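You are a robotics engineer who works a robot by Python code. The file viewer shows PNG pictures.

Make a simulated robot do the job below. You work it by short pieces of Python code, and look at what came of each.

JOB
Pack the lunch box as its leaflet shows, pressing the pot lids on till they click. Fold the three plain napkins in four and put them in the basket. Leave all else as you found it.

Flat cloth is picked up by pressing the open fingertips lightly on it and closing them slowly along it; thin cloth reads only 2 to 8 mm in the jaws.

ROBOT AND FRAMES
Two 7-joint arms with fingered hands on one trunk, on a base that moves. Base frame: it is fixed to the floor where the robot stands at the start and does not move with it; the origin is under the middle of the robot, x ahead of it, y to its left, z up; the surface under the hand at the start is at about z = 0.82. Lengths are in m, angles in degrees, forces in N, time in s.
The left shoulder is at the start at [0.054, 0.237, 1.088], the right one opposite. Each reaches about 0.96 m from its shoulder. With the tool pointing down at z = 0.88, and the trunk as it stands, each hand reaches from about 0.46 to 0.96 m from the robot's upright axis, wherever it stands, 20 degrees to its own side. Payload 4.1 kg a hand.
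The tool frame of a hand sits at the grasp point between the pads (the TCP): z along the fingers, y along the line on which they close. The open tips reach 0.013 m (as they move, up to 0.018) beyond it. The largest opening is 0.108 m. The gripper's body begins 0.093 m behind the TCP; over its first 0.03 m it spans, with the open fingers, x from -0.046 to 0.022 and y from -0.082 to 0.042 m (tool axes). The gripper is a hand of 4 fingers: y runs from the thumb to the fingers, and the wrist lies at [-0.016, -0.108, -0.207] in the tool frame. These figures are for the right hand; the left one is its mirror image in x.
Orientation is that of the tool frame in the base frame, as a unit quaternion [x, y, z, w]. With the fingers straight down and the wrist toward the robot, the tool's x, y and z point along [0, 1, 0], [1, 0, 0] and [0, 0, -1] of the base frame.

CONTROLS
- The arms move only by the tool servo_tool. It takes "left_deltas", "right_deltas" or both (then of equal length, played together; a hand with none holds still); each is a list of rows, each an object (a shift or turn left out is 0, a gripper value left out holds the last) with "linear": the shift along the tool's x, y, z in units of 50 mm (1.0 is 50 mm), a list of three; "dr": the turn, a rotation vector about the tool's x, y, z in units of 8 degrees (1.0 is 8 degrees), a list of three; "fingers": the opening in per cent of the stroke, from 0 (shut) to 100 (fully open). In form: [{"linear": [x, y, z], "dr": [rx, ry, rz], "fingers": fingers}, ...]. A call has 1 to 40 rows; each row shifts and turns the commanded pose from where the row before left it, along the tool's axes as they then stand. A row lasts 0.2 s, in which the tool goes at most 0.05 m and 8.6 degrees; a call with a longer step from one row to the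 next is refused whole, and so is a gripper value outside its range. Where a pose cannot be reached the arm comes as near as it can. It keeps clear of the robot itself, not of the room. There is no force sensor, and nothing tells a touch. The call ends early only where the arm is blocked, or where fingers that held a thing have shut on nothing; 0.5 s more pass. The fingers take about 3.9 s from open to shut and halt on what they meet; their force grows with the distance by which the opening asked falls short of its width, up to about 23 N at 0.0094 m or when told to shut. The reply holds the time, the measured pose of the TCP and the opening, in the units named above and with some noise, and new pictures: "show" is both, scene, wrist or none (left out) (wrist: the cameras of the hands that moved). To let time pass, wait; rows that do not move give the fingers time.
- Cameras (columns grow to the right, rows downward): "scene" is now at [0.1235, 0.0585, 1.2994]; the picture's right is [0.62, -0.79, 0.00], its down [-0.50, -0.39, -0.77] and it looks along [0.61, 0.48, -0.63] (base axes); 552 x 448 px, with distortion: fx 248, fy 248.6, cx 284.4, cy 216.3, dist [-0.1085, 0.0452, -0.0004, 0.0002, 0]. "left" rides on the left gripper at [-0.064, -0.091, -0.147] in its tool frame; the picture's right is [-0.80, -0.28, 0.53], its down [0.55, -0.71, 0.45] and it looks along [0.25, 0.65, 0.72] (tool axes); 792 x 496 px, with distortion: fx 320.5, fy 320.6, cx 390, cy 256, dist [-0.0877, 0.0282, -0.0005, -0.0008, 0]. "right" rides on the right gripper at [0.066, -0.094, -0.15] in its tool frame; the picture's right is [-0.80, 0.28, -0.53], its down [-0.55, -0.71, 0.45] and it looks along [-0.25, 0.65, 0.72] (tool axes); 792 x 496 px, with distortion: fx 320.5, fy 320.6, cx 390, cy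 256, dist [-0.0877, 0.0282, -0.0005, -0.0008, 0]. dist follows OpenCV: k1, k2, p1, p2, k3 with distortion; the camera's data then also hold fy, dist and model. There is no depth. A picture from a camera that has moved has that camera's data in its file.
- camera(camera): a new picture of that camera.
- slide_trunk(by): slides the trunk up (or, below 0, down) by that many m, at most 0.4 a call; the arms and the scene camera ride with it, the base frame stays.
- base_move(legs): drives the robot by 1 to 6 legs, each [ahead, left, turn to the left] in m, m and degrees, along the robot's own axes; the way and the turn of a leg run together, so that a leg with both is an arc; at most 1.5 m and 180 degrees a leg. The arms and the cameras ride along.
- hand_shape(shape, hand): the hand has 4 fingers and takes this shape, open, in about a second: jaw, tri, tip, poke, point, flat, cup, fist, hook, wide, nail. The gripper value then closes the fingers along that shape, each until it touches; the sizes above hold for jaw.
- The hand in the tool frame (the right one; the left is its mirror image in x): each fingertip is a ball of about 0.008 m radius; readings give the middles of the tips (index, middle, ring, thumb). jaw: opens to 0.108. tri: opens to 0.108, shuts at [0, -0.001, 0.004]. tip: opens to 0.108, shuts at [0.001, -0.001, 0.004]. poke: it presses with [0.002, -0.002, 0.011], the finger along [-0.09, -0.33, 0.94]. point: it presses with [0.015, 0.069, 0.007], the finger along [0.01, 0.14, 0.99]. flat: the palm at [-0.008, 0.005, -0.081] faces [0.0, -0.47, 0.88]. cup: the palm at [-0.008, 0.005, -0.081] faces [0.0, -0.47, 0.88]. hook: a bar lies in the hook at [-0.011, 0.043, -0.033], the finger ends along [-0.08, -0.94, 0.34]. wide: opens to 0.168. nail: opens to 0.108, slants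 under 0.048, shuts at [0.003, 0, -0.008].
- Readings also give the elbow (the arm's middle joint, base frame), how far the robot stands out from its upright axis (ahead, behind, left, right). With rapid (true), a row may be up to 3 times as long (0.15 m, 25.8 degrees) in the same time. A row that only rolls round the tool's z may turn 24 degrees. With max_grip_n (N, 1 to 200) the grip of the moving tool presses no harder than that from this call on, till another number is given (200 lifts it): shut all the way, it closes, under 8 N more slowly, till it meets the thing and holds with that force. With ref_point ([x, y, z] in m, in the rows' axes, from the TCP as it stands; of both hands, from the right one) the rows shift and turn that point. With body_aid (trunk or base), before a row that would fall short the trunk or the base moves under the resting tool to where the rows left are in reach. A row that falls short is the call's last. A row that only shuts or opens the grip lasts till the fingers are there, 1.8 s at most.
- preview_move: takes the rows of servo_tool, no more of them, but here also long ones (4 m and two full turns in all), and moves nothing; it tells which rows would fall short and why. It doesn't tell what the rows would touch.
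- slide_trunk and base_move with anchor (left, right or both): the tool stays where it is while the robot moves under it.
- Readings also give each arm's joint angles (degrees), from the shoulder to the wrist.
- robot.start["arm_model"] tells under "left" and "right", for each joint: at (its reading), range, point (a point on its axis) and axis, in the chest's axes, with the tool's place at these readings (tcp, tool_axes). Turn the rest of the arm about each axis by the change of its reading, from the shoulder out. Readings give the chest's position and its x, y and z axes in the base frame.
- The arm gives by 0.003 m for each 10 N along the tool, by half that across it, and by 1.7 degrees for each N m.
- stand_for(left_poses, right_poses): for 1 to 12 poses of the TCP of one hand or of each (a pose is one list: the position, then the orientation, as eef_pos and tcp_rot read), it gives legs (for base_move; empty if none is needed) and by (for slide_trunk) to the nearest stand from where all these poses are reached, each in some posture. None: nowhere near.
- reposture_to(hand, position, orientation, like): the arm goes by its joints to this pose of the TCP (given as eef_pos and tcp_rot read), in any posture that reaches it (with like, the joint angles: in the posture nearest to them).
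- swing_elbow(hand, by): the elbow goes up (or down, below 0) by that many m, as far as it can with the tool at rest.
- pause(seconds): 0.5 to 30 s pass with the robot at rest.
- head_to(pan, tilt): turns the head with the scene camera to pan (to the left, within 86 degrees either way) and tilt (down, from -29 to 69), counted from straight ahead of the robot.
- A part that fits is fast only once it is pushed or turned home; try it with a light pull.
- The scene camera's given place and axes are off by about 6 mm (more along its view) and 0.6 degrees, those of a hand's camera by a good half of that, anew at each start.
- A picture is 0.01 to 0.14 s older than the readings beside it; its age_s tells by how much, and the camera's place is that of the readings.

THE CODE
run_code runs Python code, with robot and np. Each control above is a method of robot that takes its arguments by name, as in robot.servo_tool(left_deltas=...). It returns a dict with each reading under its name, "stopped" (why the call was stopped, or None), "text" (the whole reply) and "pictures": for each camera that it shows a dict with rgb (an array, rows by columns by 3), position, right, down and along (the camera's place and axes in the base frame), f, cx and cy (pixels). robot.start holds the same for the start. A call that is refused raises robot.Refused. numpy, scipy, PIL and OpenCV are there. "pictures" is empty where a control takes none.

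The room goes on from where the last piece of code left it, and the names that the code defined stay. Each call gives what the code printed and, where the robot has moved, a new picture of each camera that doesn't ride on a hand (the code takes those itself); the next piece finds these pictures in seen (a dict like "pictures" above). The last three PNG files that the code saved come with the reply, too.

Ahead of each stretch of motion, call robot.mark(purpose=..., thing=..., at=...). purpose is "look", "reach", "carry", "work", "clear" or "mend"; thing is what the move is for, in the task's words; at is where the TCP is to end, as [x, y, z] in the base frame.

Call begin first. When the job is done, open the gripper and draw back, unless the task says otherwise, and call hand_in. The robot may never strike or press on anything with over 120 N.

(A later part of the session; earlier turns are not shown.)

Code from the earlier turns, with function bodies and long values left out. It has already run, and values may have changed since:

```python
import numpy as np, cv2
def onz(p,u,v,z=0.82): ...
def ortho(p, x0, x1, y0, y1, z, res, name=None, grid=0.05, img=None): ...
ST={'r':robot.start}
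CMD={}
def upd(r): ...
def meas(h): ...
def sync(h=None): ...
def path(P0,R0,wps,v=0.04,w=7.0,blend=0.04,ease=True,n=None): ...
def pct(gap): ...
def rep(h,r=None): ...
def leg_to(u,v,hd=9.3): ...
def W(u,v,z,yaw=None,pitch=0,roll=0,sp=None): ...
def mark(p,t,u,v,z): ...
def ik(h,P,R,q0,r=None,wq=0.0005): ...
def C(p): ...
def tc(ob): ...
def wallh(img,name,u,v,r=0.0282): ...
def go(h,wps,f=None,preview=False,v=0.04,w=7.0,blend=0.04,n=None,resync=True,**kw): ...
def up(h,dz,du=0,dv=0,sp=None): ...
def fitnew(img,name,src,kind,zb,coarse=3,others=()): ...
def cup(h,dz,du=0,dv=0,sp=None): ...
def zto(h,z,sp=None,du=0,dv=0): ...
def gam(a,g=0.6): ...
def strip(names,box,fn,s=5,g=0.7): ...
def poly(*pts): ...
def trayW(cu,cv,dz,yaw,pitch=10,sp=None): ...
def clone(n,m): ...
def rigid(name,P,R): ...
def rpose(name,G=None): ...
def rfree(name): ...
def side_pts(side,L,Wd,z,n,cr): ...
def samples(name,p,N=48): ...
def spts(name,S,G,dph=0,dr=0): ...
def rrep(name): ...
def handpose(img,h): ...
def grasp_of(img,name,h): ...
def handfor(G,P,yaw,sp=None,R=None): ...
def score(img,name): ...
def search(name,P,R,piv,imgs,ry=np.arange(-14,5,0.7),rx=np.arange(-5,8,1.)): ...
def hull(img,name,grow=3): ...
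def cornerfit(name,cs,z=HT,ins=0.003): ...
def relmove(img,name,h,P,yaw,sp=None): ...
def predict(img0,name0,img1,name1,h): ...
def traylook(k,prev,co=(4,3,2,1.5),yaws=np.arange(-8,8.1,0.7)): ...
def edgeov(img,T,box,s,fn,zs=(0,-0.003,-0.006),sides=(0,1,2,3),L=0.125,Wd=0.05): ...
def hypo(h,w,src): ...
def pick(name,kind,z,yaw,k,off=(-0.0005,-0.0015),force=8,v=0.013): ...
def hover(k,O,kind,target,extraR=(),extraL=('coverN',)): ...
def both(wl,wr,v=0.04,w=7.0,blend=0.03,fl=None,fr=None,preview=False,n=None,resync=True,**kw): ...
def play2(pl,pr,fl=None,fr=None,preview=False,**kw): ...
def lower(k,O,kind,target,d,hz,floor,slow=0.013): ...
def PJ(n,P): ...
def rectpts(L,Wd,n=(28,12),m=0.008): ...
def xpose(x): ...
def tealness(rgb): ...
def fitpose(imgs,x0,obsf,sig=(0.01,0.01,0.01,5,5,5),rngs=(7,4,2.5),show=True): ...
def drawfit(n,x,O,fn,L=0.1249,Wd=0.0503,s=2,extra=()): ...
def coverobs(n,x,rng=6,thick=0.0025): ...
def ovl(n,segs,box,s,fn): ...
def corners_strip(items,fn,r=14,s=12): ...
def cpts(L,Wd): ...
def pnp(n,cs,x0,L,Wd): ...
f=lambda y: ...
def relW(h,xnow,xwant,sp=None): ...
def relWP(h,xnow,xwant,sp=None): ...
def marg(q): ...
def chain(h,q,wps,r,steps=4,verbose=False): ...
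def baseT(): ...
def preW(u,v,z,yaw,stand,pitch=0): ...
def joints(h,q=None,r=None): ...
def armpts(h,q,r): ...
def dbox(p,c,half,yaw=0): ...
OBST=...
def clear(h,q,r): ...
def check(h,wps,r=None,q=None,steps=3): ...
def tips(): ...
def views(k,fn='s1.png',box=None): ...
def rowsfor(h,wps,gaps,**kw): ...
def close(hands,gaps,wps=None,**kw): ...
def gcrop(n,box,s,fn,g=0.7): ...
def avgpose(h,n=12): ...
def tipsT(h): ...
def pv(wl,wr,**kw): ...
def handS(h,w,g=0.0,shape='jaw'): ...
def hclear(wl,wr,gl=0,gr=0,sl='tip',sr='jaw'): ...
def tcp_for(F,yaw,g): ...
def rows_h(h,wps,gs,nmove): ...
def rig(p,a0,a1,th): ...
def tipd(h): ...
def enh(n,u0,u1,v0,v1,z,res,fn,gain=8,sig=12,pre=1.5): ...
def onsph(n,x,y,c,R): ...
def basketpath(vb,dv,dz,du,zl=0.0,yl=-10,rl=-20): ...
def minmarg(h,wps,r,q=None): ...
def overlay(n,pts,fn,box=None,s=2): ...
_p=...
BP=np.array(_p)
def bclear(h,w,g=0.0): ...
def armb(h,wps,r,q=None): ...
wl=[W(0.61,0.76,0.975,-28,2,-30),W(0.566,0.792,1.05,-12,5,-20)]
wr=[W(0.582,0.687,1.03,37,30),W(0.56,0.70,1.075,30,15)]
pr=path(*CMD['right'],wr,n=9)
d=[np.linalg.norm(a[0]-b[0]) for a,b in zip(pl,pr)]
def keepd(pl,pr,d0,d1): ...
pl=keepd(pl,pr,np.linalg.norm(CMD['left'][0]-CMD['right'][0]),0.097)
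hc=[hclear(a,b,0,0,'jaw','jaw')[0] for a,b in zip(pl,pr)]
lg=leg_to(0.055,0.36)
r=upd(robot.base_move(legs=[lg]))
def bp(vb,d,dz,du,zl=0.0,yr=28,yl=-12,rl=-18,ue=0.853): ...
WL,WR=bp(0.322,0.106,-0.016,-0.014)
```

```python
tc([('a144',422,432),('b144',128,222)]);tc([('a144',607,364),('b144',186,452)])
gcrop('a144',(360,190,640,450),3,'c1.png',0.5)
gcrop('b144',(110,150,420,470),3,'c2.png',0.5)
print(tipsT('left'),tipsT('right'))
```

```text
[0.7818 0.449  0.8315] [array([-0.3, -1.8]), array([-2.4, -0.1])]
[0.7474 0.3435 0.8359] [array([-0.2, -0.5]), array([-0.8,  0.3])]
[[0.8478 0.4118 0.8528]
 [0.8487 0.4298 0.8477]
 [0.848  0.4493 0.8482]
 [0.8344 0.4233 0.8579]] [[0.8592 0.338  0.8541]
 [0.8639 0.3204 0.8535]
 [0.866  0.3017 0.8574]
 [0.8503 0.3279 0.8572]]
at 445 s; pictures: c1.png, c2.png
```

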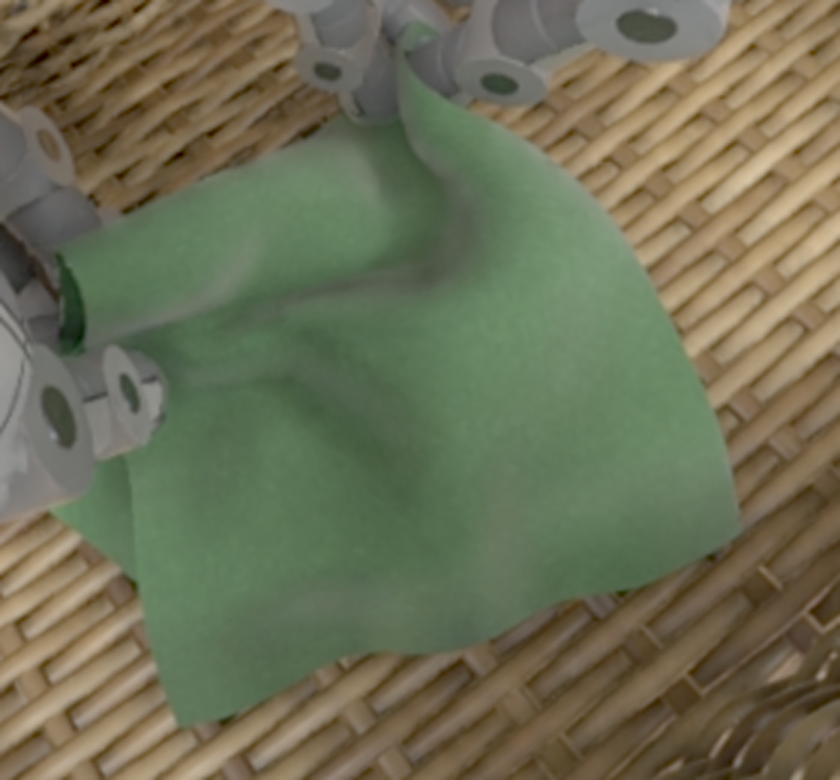

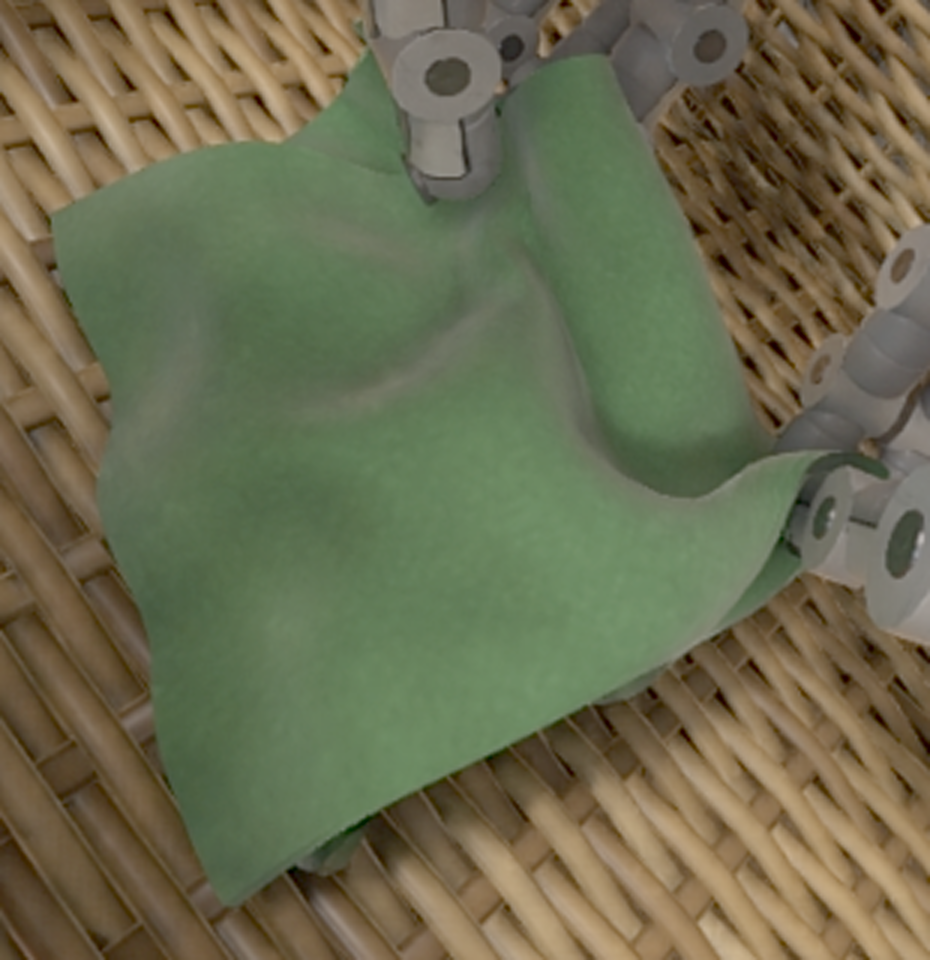

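```python
mark('clear','green napkin',0.80,0.375,0.97)
wl0=W(0.838,0.425,0.858,-12,-8,-18); wr0=W(0.847,0.320,0.857,23,5)
print(bclear('left',wl0,0.03),bclear('right',wr0,0.03))
close(['left','right'],[0.012,0.022,0.03],wps={'left':[wl0],'right':[wr0]})
wl=[W(0.842,0.432,0.90,-12,-2,-18),W(0.83,0.445,0.945,-8,2,-12)]
wr=[W(0.85,0.312,0.90,22,6),W(0.83,0.305,0.945,18,6)]
for a,b in zip(wl,wr): print(hclear(a,b,0.03,0.03,'jaw','jaw'),bclear('left',a,0.03),bclear('right',b,0.03))
both(wl,wr,v=0.018)
views(145,'v145.png')
gcrop('a145',(340,220,660,496),3,'c1.png',0.5)
gcrop('b145',(110,200,430,496),3,'c2.png',0.5)
```

```text
(0.015, 22, 0.081) (0.012, 22, 0.103)
left t 446.0 T [0.8387 0.4242 0.8574] err mm [ 0.7 -0.8 -0.6] rot err [ 0.   0.1 -0.1] gap 0.0277 q [99.4, 40.4, -108.4, 79.4, 103.1, -30.7, 49.2] elbow [0.51 0.7  1.19] stopped None
right t 446.0 T [0.8477 0.3207 0.8566] err mm [ 0.7  0.7 -0.4] rot err [0.  0.1 0.2] gap 0.0273 q [78.9, 37.0, -66.9, 64.6, -111.4, 51.6, -155.5] elbow [0.51 0.01 1.07] stopped None
(0.059, 14, 14) (0.02, 22, 0.055) (0.016, 22, 0.069)
(0.05, 0, 0) (0.046, 22, 0.044) (0.049, 22, 0.056)
left t 447.9 T [0.83   0.4455 0.9454] err mm [0.  0.5 0.4] rot err [-0.2 -0.2 -0. ] gap 0.0294 q [112.1, 47.5, -119.6, 95.1, 74.5, -27.4, 83.4] elbow [0.47 0.72 1.27] stopped None
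right t 447.9 T [0.8292 0.3051 0.9451] err mm [-0.8  0.1  0.1] rot err [ 0.1 -0.3  0.1] gap 0.0284 q [85.1, 43.1, -65.9, 73.0, -111.8, 59.5, -146.1] elbow [ 0.5  -0.01  1.13] stopped None
at 448 s; pictures: scene, v145.png, c1.png, c2.png
```

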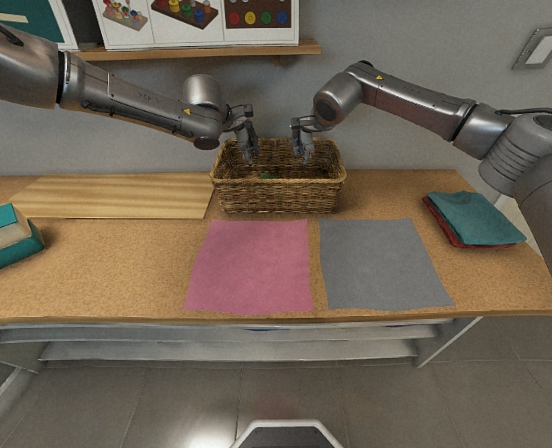

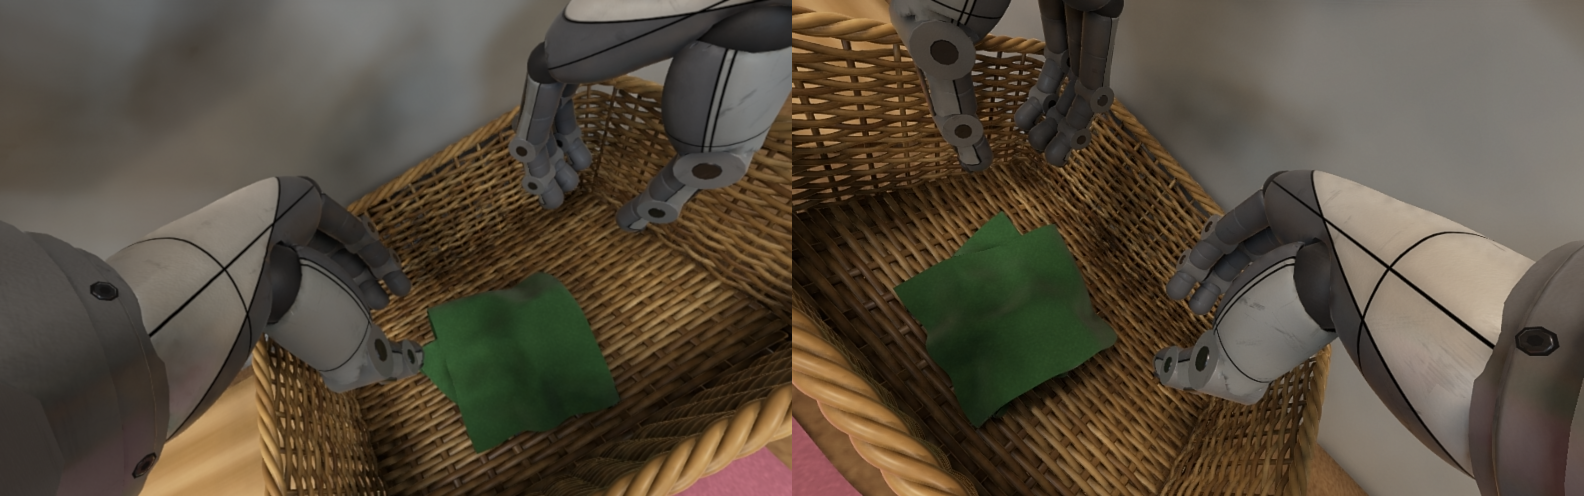

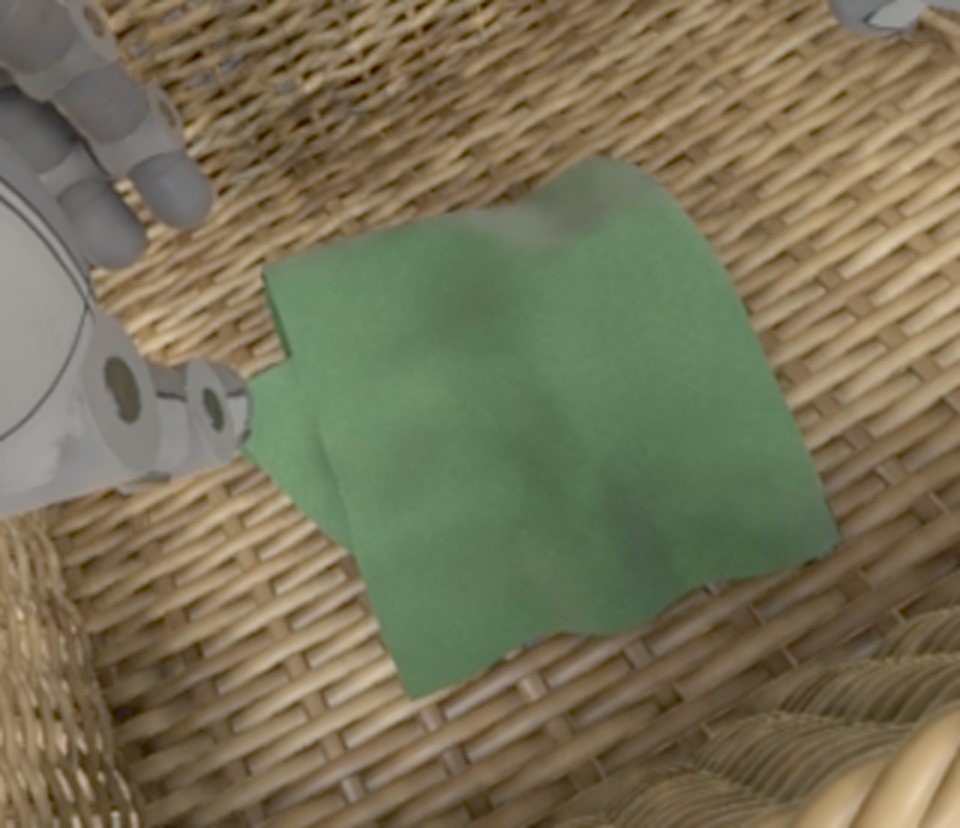

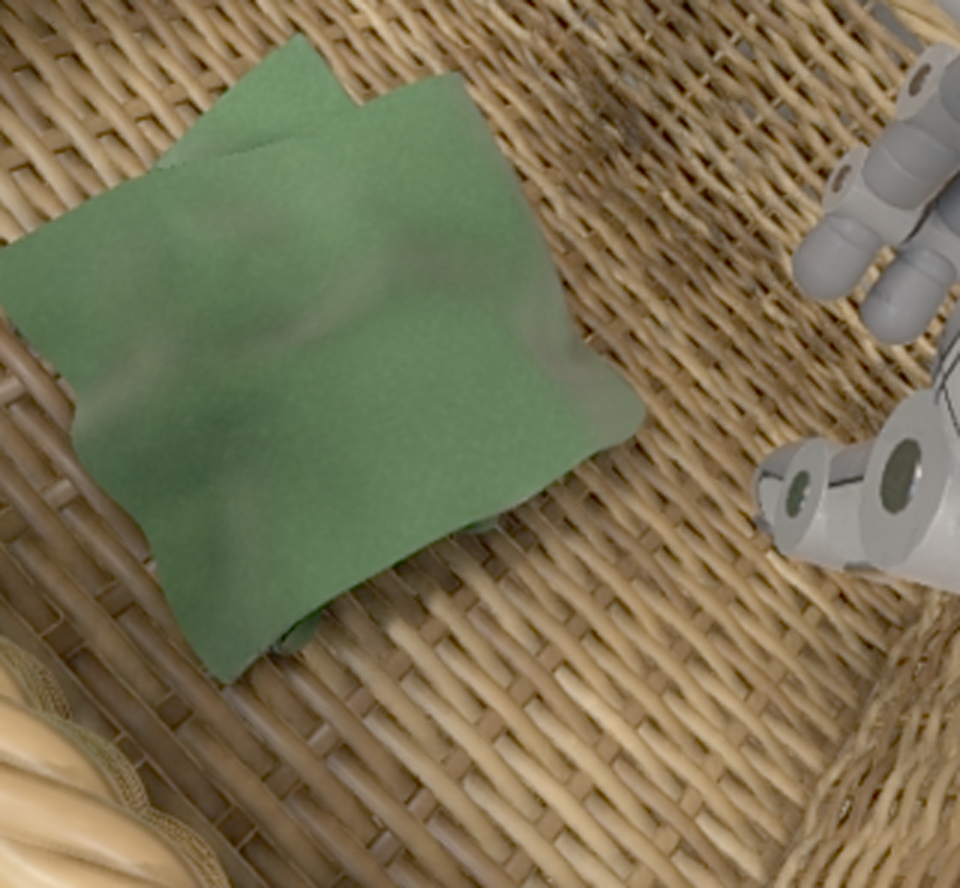

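```python
P={}
for k,l in dict(D=[('a145',477,452),('b145',104.5,287)],A=[('a145',619,402),('b145',186,427)],C=[('a145',548,275),('b145',324,338)],B=[('a145',427.5,310),('b145',262,225)],T=[('a145',419,366),('b145',210,212)]).items():
    print(k,end=' ');P[k]=tc(l)
print([round(float(np.linalg.norm(P[a]-P[b])),3) for a,b in ('DA','AC','CB','BD')])
ortho(C('a145'),0.70,0.95,0.25,0.53,0.838,0.0003,'oa.png',0.05)
ortho(C('b145'),0.70,0.95,0.25,0.53,0.838,0.0003,'ob.png',0.05)
gcrop('b145',(170,330,330,440),7,'c2.png',0.45)
```

```text
D [0.7655 0.4489 0.8298] [array([-0.6, -2. ]), array([-2.4,  0.8])]
A [0.7456 0.3429 0.827 ] [array([-1.5, -2.9]), array([-3.4,  2. ])]
C [0.8471 0.3206 0.85  ] [array([-0.7, -2.8]), array([-2.8,  1.3])]
B [0.8741 0.4247 0.8595] [array([-0.4, -1.5]), array([-1.5,  0.6])]
T [0.8361 0.4515 0.8663] [array([-1.1, -8.3]), array([-9. ,  1.9])]
[0.108, 0.106, 0.108, 0.115]
at 448 s; pictures: oa.png, ob.png, c2.png
```

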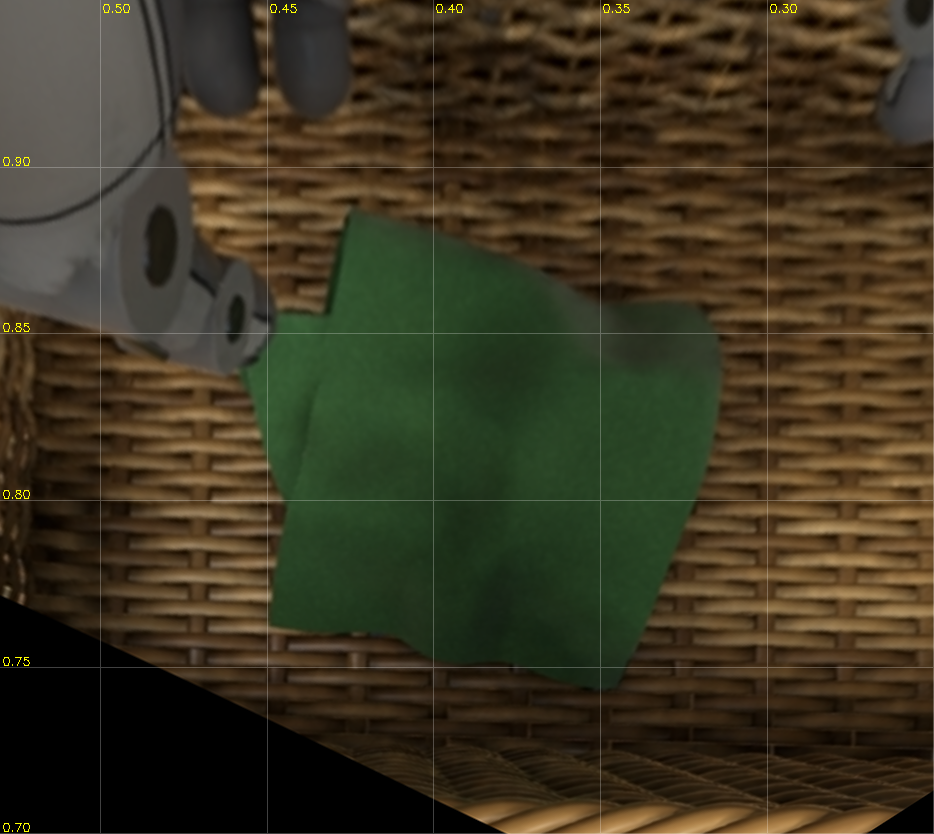

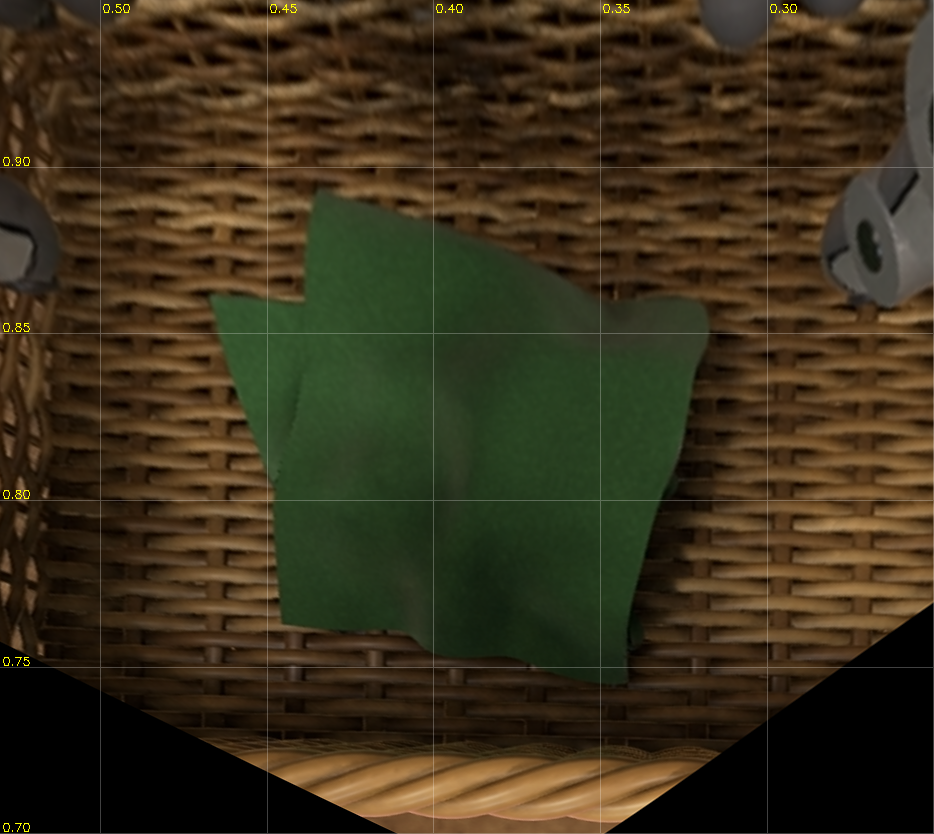

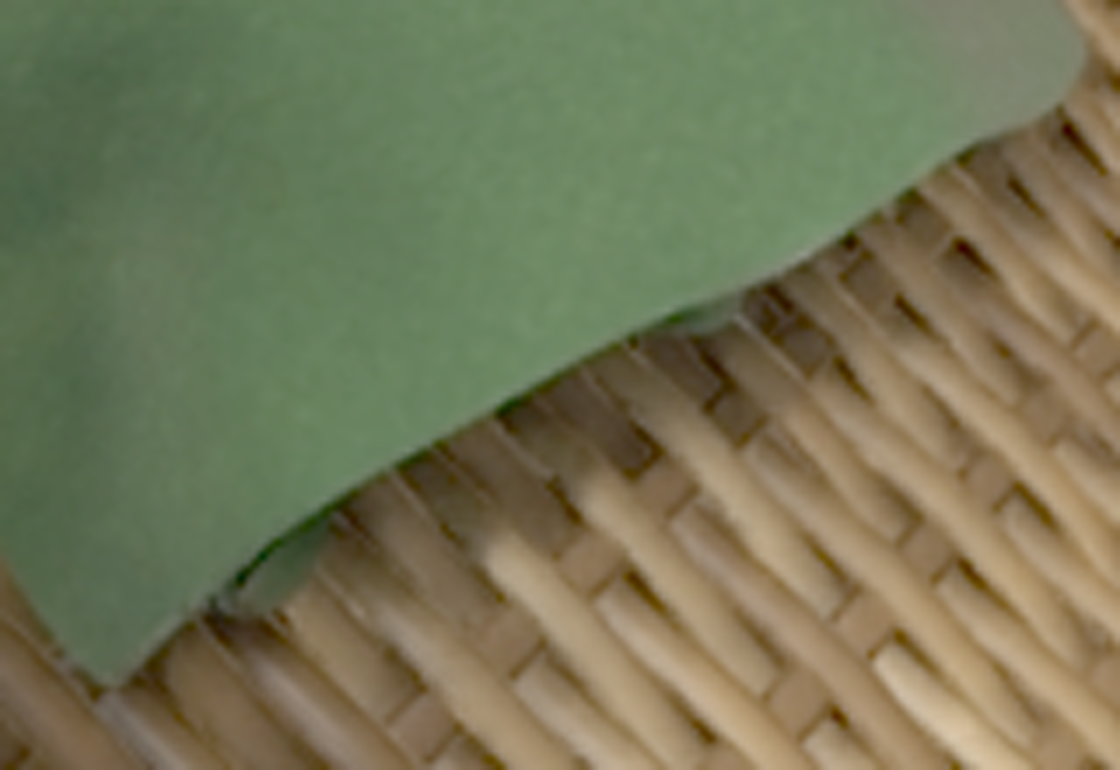

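```python
for ul,yl,pl_,rl in [(0.853,-3,10,-15),(0.853,0,12,-12),(0.856,-5,14,-15)]:
    a=W(ul,0.411,0.849,yl,pl_,rl); b=W(0.838,0.334,0.847,18,6,4)
    print(hclear(a,b,0.052,0.045,'jaw','jaw'),bclear('left',a,0.052),bclear('right',b,0.045),armb('left',[a],ST['r']),armb('right',[b],ST['r']))
    print(handS('left',a,0.052)[0][[12,16,20,24]].round(3),handS('right',b,0.045)[0][[12,16,20,24]].round(3))
```

```text
(-0.009, 0, 0) (0.008, 22, 0.14) (0.016, 22, 0.121) [(40, -0.003, 0.121)] [(27, 0.029, 0.103)]
[[0.819 0.41  0.839]
 [0.887 0.401 0.853]
 [0.888 0.419 0.848]
 [0.889 0.437 0.843]] [[0.808 0.325 0.84 ]
 [0.865 0.352 0.847]
 [0.87  0.334 0.846]
 [0.876 0.316 0.844]]
(-0.023, 0, 0) (0.01, 3, 0.146) (0.016, 22, 0.121) [(38, 0.001, 0.128)] [(27, 0.029, 0.103)]
[[0.82  0.409 0.838]
 [0.887 0.403 0.854]
 [0.887 0.421 0.85 ]
 [0.887 0.44  0.846]] [[0.808 0.325 0.84 ]
 [0.865 0.352 0.847]
 [0.87  0.334 0.846]
 [0.876 0.316 0.844]]
(-0.008, 0, 0) (0.008, 4, 0.152) (0.016, 22, 0.121) [(43, -0.008, 0.133)] [(27, 0.029, 0.103)]
[[0.823 0.411 0.837]
 [0.889 0.401 0.855]
 [0.891 0.418 0.851]
 [0.892 0.437 0.846]] [[0.808 0.325 0.84 ]
 [0.865 0.352 0.847]
 [0.87  0.334 0.846]
 [0.876 0.316 0.844]]
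at 448 s; pictures: none, as the robot has not moved
```

```python
wl=[W(0.842,0.40,0.905,-8,4,-3),W(0.85,0.385,0.878,-8,5,0),W(0.85,0.385,0.846,-8,4,0,sp=0.01)]
wr=[W(0.80,0.28,0.99,14,6),W(0.72,0.24,1.01,8,3),W(0.68,0.22,1.0,5,0)]
print([bclear('left',a,0.055) for a in wl],armb('left',wl,ST['r']))
sync();pl=path(*CMD['left'],wl,n=11,blend=0.015);pr=path(*CMD['right'],wr,n=8);pr=pr+[pr[-1]]*3
hc=[hclear(a,b,0.055,0.03,'jaw','jaw')[0] for a,b in zip(pl,pr)];bc=[min(bclear('left',a,0.055)[0],bclear('right',b,0.03)[0]) for a,b in zip(pl,pr)];print(hc,bc)
assert min(hc)>0.01 and min(bc)>0.004
mark('mend','green napkin',0.85,0.385,0.846)
play2(pl,pr,pct(0.055),None)
print(tipsT('left'))
views(146,'v146.png')
```

```text
[(0.021, 22, 0.069), (0.011, 22, 0.089), (0.006, 22, 0.113)] [(27, 0.069, 0.049), (26, 0.041, 0.071), (26, 0.013, 0.096)]
[0.042, 0.043, 0.054, 0.049, 0.054, 0.051, 0.057, 0.064, 0.066, 0.067, 0.068] [0.034, 0.027, 0.022, 0.016, 0.013, 0.011, 0.008, 0.008, 0.006, 0.006, 0.006]
left t 451.2 T [0.849  0.3844 0.8463] err mm [-1.  -0.6  0.3] rot err [0.4 0.  0. ] gap 0.055 q [105.1, 31.7, -121.3, 85.5, 59.5, -36.0, 94.7] elbow [0.51 0.64 1.21] stopped None
right t 451.2 T [0.6801 0.2205 1.0006] err mm [0.1 0.5 0.6] rot err [-0.   0.2 -0.1] gap 0.0284 q [88.9, 61.9, -64.4, 103.2, -107.1, 78.8, -122.6] elbow [ 0.43 -0.11  1.18] stopped None
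[[0.8829 0.3705 0.8446]
 [0.8851 0.3895 0.8445]
 [0.8869 0.4057 0.8494]
 [0.8141 0.3923 0.8405]]
at 451 s; pictures: scene, v146.png
```

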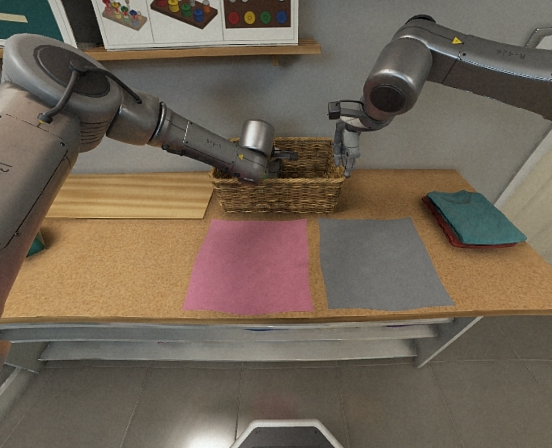

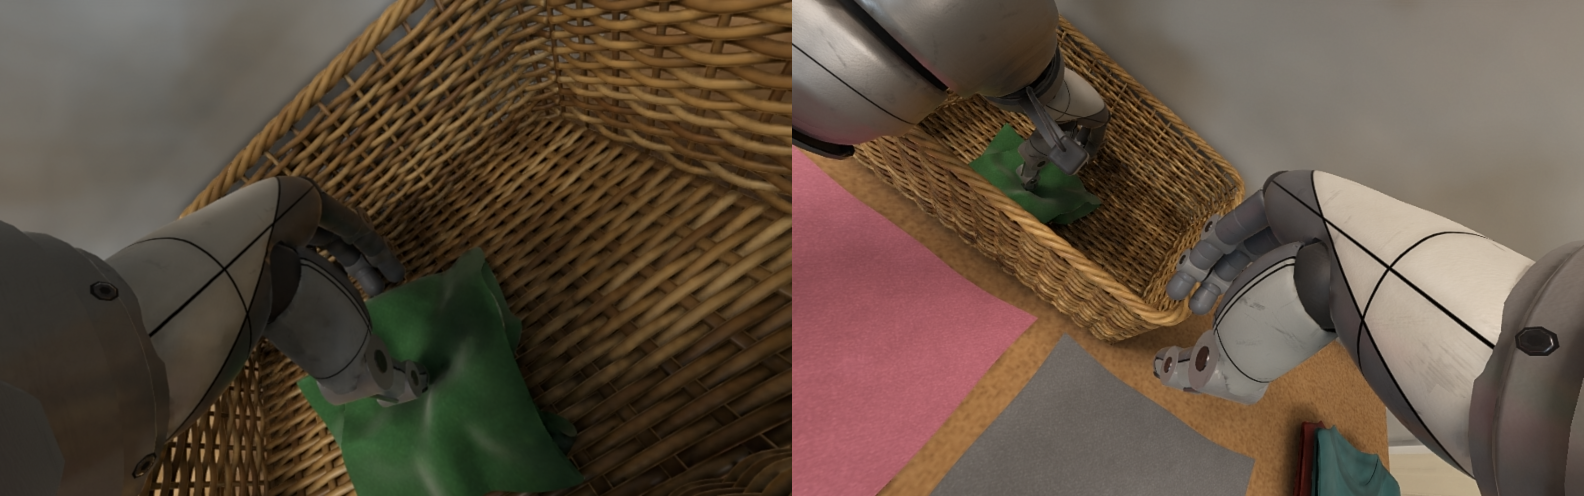

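```python
close(['left'],[0.054,0.048,0.04,0.035,0.035,0.035],wps={'left':[W(0.85,0.385,0.866,-8,4,0,sp=0.01),W(0.859,0.384,0.866,-8,4,0,sp=0.005),W(0.859,0.384,0.844,-8,2,0,sp=0.01)]})
print(tipsT('left'))
close(['left'],[0.03,0.025,0.02,0.015,0.01,0.005,0,0],wps={'left':[W(0.847,0.386,0.844,-8,0,0)]})
print(tipd('left'))
views(147,'v147.png')
```

```text
left t 453.1 T [0.8591 0.383  0.8449] err mm [ 0.1 -1.   0.9] rot err [ 0.1 -0.1 -0. ] gap 0.0341 q [105.2, 29.7, -121.7, 81.4, 67.0, -34.4, 88.3] elbow [0.51 0.62 1.2 ] stopped None
[[0.883  0.371  0.8413]
 [0.8861 0.3888 0.8417]
 [0.8884 0.4059 0.8463]
 [0.8352 0.3887 0.8407]]
left t 455.4 T [0.8464 0.3848 0.844 ] err mm [-0.6 -1.2  0. ] rot err [ 0.1 -0.2 -0.2] gap 0.0059 q [106.5, 30.2, -122.5, 83.6, 69.5, -34.4, 87.7] elbow [0.51 0.62 1.21] stopped None
(array([[0.8551, 0.3748, 0.8402],
       [0.857 , 0.3934, 0.8417],
       [0.856 , 0.4102, 0.843 ],
       [0.8414, 0.3832, 0.842 ]]), array([0.0162, 0.0186]))
at 455 s; pictures: scene, v147.png
```

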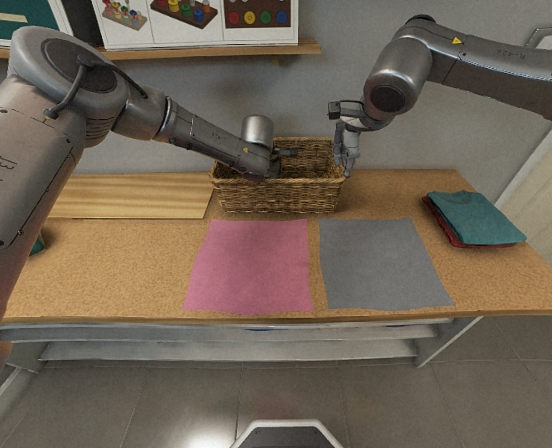

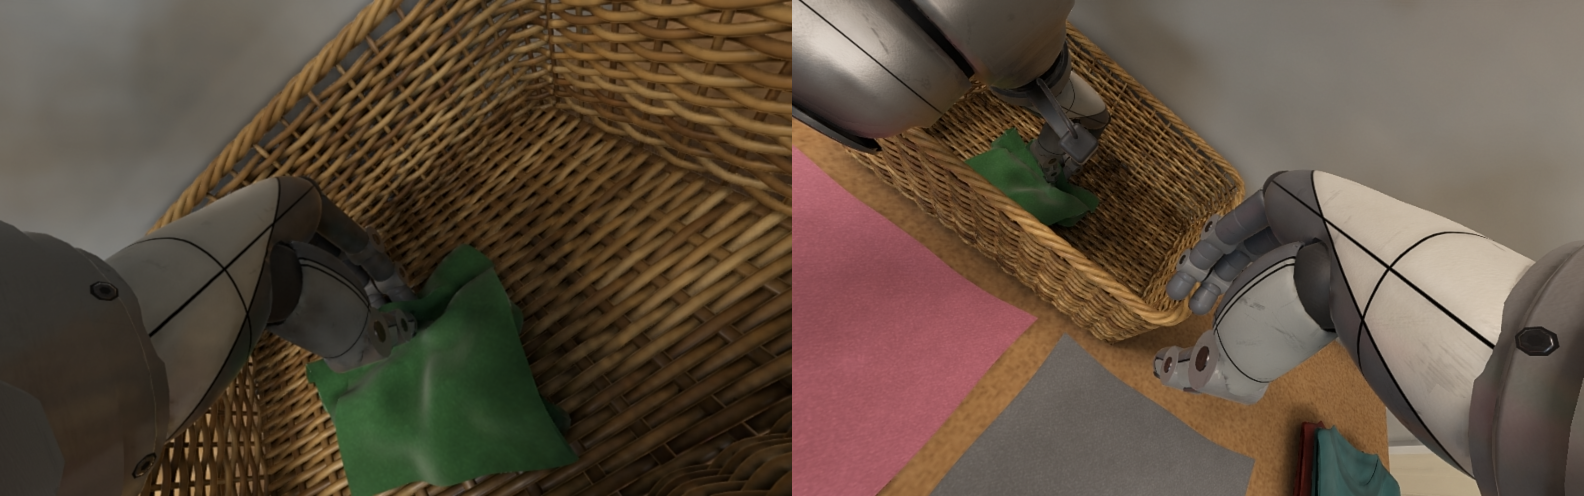

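```python
wl=[W(0.843,0.387,0.885,-8,4,0,sp=0.015),W(0.79,0.405,0.98,-6,12,0),W(0.735,0.43,1.09,-4,10,0)]
print([bclear('left',a,0.0) for a in wl],armb('left',wl,ST['r']))
wr0=(meas('right')[0],meas('right')[1],None);print([hclear(a,wr0,0,0.03,'jaw','jaw')[0] for a in wl])
assert min(bclear('left',a)[2] for a in wl)>0.03
mark('mend','green napkin',0.735,0.43,1.09)
go('left',wl,v=0.028)
views(148,'v148.png')
gcrop('s148',(200,80,320,200),7,'c1.png',0.6)
```

```text
[(0.035, 22, 0.083), (0.061, 11, 0.093), (0.126, 12, 0.046)] [(25, 0.052, 0.065), (28, 0.134, 0.101), (29, 0.255, 0.133)]
[0.064, 0.068, 0.071]
left t 458.4 T [0.7361 0.4294 1.0907] err mm [ 1.1 -0.6  0.7] rot err [-0.   0.1  0.3] gap 0.0033 q [132.5, 52.5, -119.0, 114.3, 71.5, -49.0, 94.9] elbow [0.39 0.72 1.38] stopped None
at 460 s; pictures: scene, v148.png, c1.png
```

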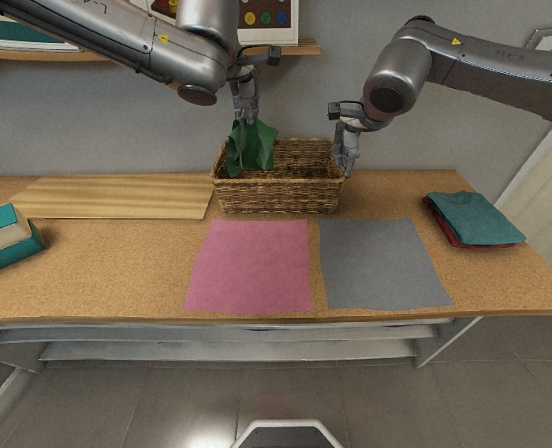

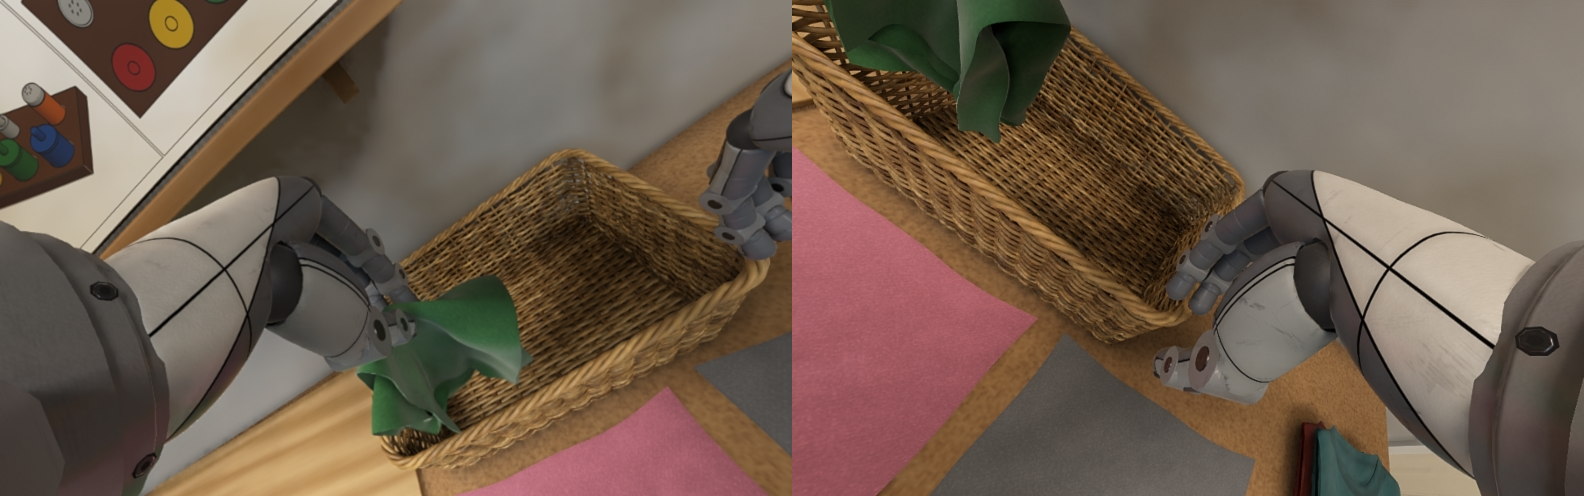

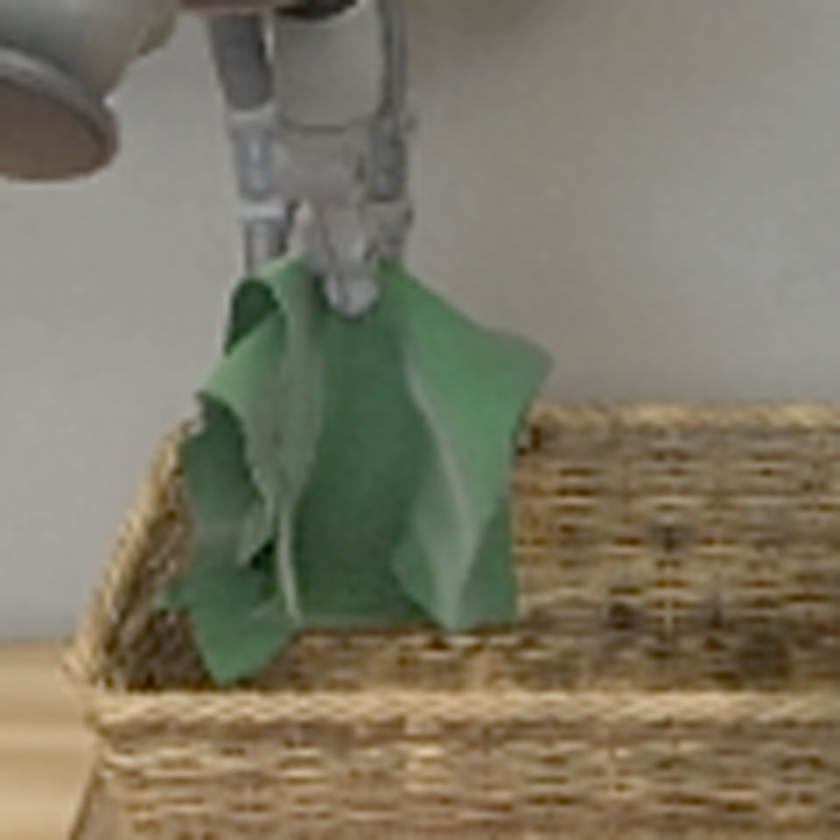

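```python
mark('mend','green napkin',0.675,0.73,0.85)
r=upd(robot.base_move(legs=[leg_to(-0.05,0.43)])); sync(); print(baseT(),r['stopped']); rep('left');rep('right')
wl=[W(0.53,0.66,1.04,-4,0,0),W(0.495,0.73,0.98,0,-4,0),W(0.62,0.73,0.875,0,-12,0),W(0.685,0.73,0.848,0,-15,0,sp=0.02)]
check('left',wl)
go('left',wl,v=0.03)
views(149,'v149.png')
```

```text
(np.float64(-0.05154692736698634), np.float64(0.4321099562368618), 0.09999999999999964) None
left t 461.6 T [0.634  0.5019 1.0898] err mm [0. 0. 0.] rot err [0. 0. 0.] gap 0.0033 q [132.4, 52.4, -119.0, 114.3, 71.5, -49.1, 94.9] elbow [0.29 0.79 1.38] stopped None
right t 461.6 T [0.5786 0.2933 1.0002] err mm [0. 0. 0.] rot err [0. 0. 0.] gap 0.0284 q [88.8, 61.8, -64.5, 103.0, -107.2, 78.7, -122.7] elbow [ 0.33 -0.03  1.18] stopped None
left [0.53 0.66 1.04] marg 11 err 0.0 elbow [0.2  0.93 1.34] {}
left [0.495 0.73  0.98 ] marg 6 err 0.0 elbow [0.17 0.97 1.3 ] {}
left [0.62  0.73  0.875] marg 17 err 0.0 elbow [0.3  0.89 1.27] {}
left [0.685 0.73  0.848] marg 23 err 0.0 elbow [0.35 0.86 1.24] {}
left t 467.1 T [0.6846 0.7309 0.8481] err mm [-0.4  0.9  0.1] rot err [ 0.1  0.2 -0.1] gap 0.0032 q [102.2, 58.5, -118.3, 91.8, 91.7, -42.7, 54.1] elbow [0.34 0.87 1.23] stopped None
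at 467 s; pictures: scene, v149.png
```

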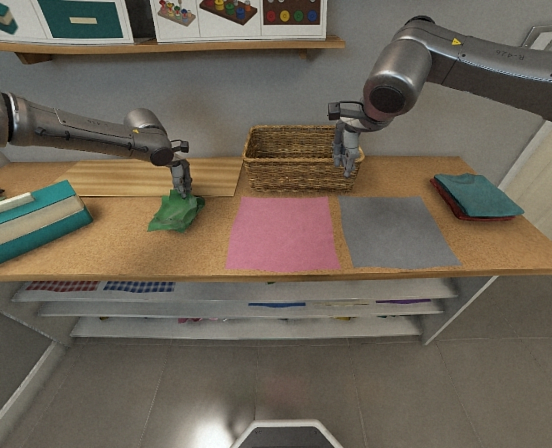

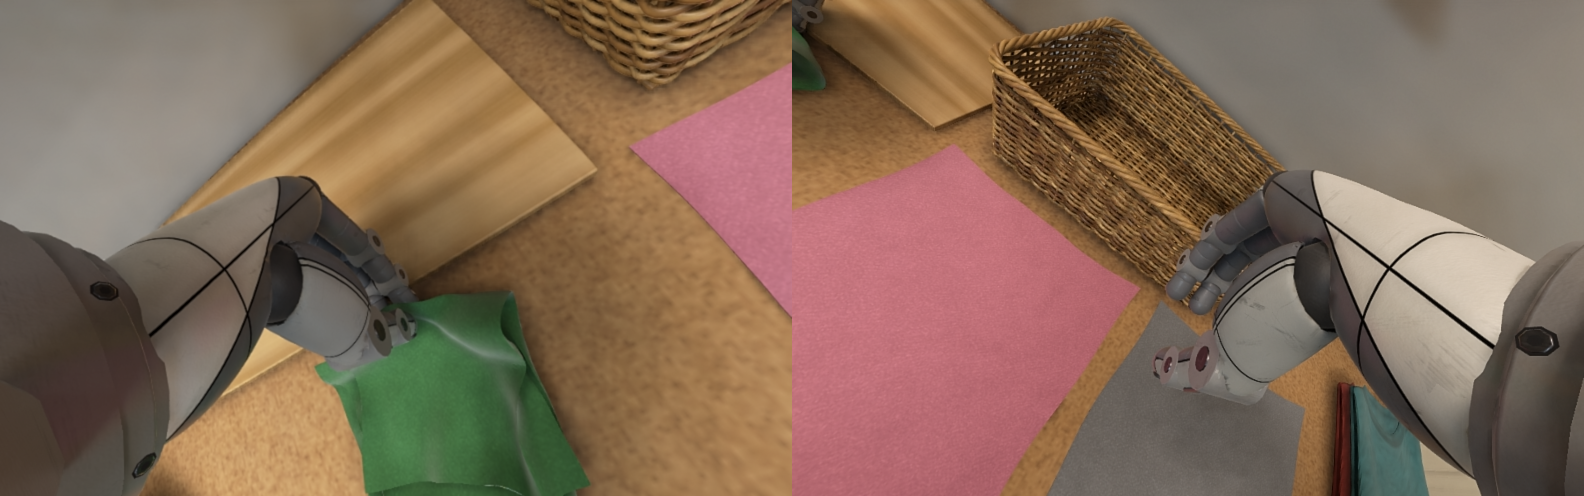

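```python
mark('clear','green napkin',0.60,0.70,0.93)
close(['left'],[0.015,0.03],wps={'left':[cup('left',0.003,0.0)]})
go('left',[W(0.685,0.73,0.89,0,-8),W(0.60,0.735,0.925,0,0)],v=0.025,f=pct(0.044))
views(150,'v150.png')
ortho(C('a150'),0.50,0.76,0.60,0.86,0.828,0.0003,'oa.png',0.05)
gcrop('s150',(135,175,225,245),10,'c1.png',0.6)
```

```text
left t 468.1 T [0.6851 0.7304 0.8516] err mm [0.1 0.4 0.6] rot err [ 0.2 -0.1  0. ] gap 0.0291 q [102.5, 58.6, -118.1, 91.9, 91.8, -43.0, 54.1] elbow [0.34 0.87 1.23] stopped None
left t 470.1 T [0.5998 0.7351 0.9254] err mm [-0.2  0.1  0.4] rot err [0.1 0.1 0.1] gap 0.0459 q [109.8, 78.4, -120.7, 122.0, 57.6, -44.9, 82.0] elbow [0.24 0.96 1.26] stopped None
at 470 s; pictures: scene, v150.png, oa.png, c1.png
```

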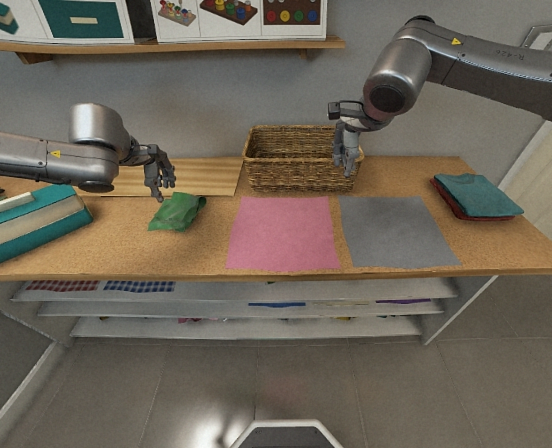

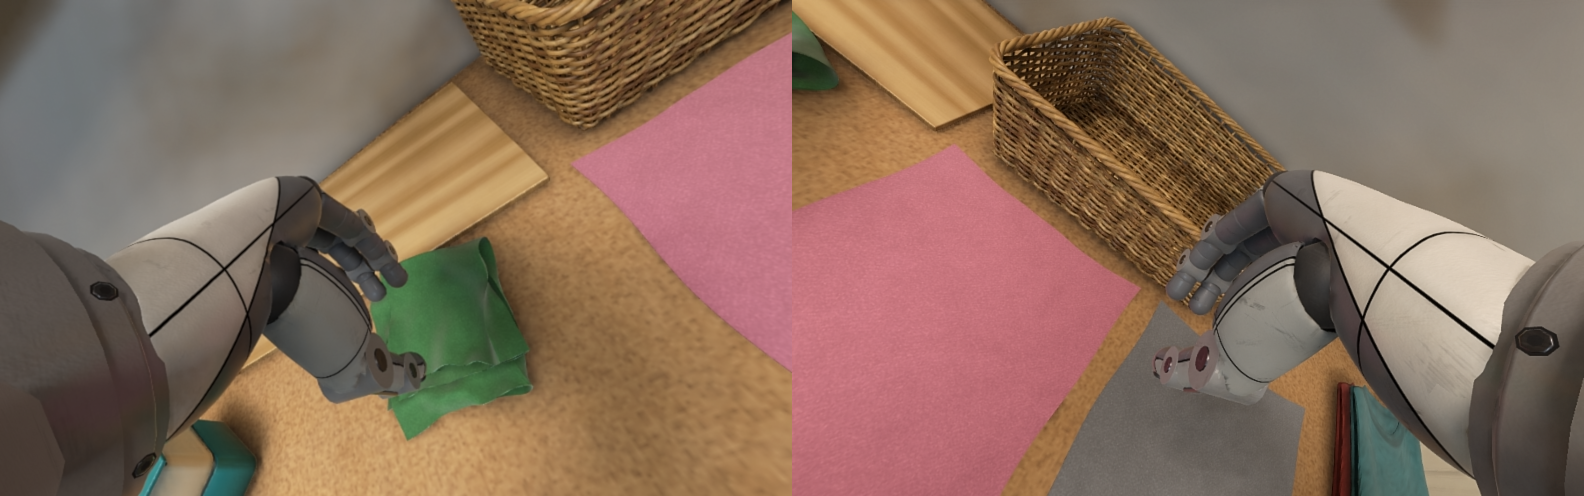

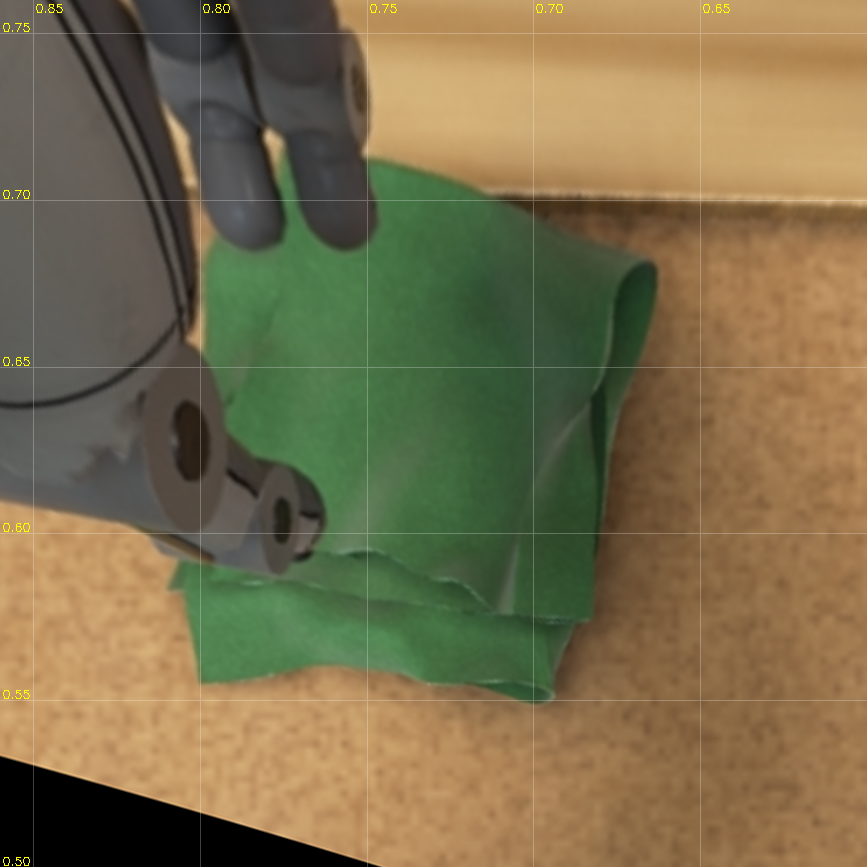

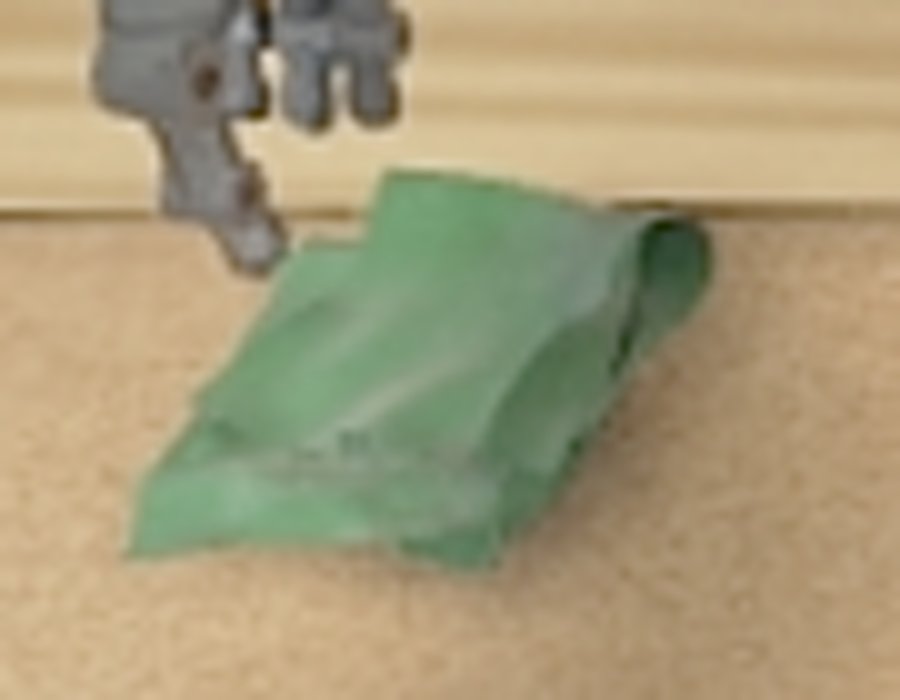

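```python
print(onz(C('a150'),572,162,0.819),onz(C('b150'),164,144,0.819),onz(C('b150'),348,287,0.819))
ortho(C('s150'),0.40,0.72,-0.03,0.61,0.819,0.0005,'o1.png',0.05)
ortho(C('b150'),0.40,0.72,0.15,0.61,0.819,0.0005,'o2.png',0.05)
```

```text
[0.70388758 0.55956588 0.819     ] [0.70509609 0.55694964 0.819     ] [0.70071383 0.2922772  0.819     ]
at 470 s; pictures: o1.png, o2.png
```

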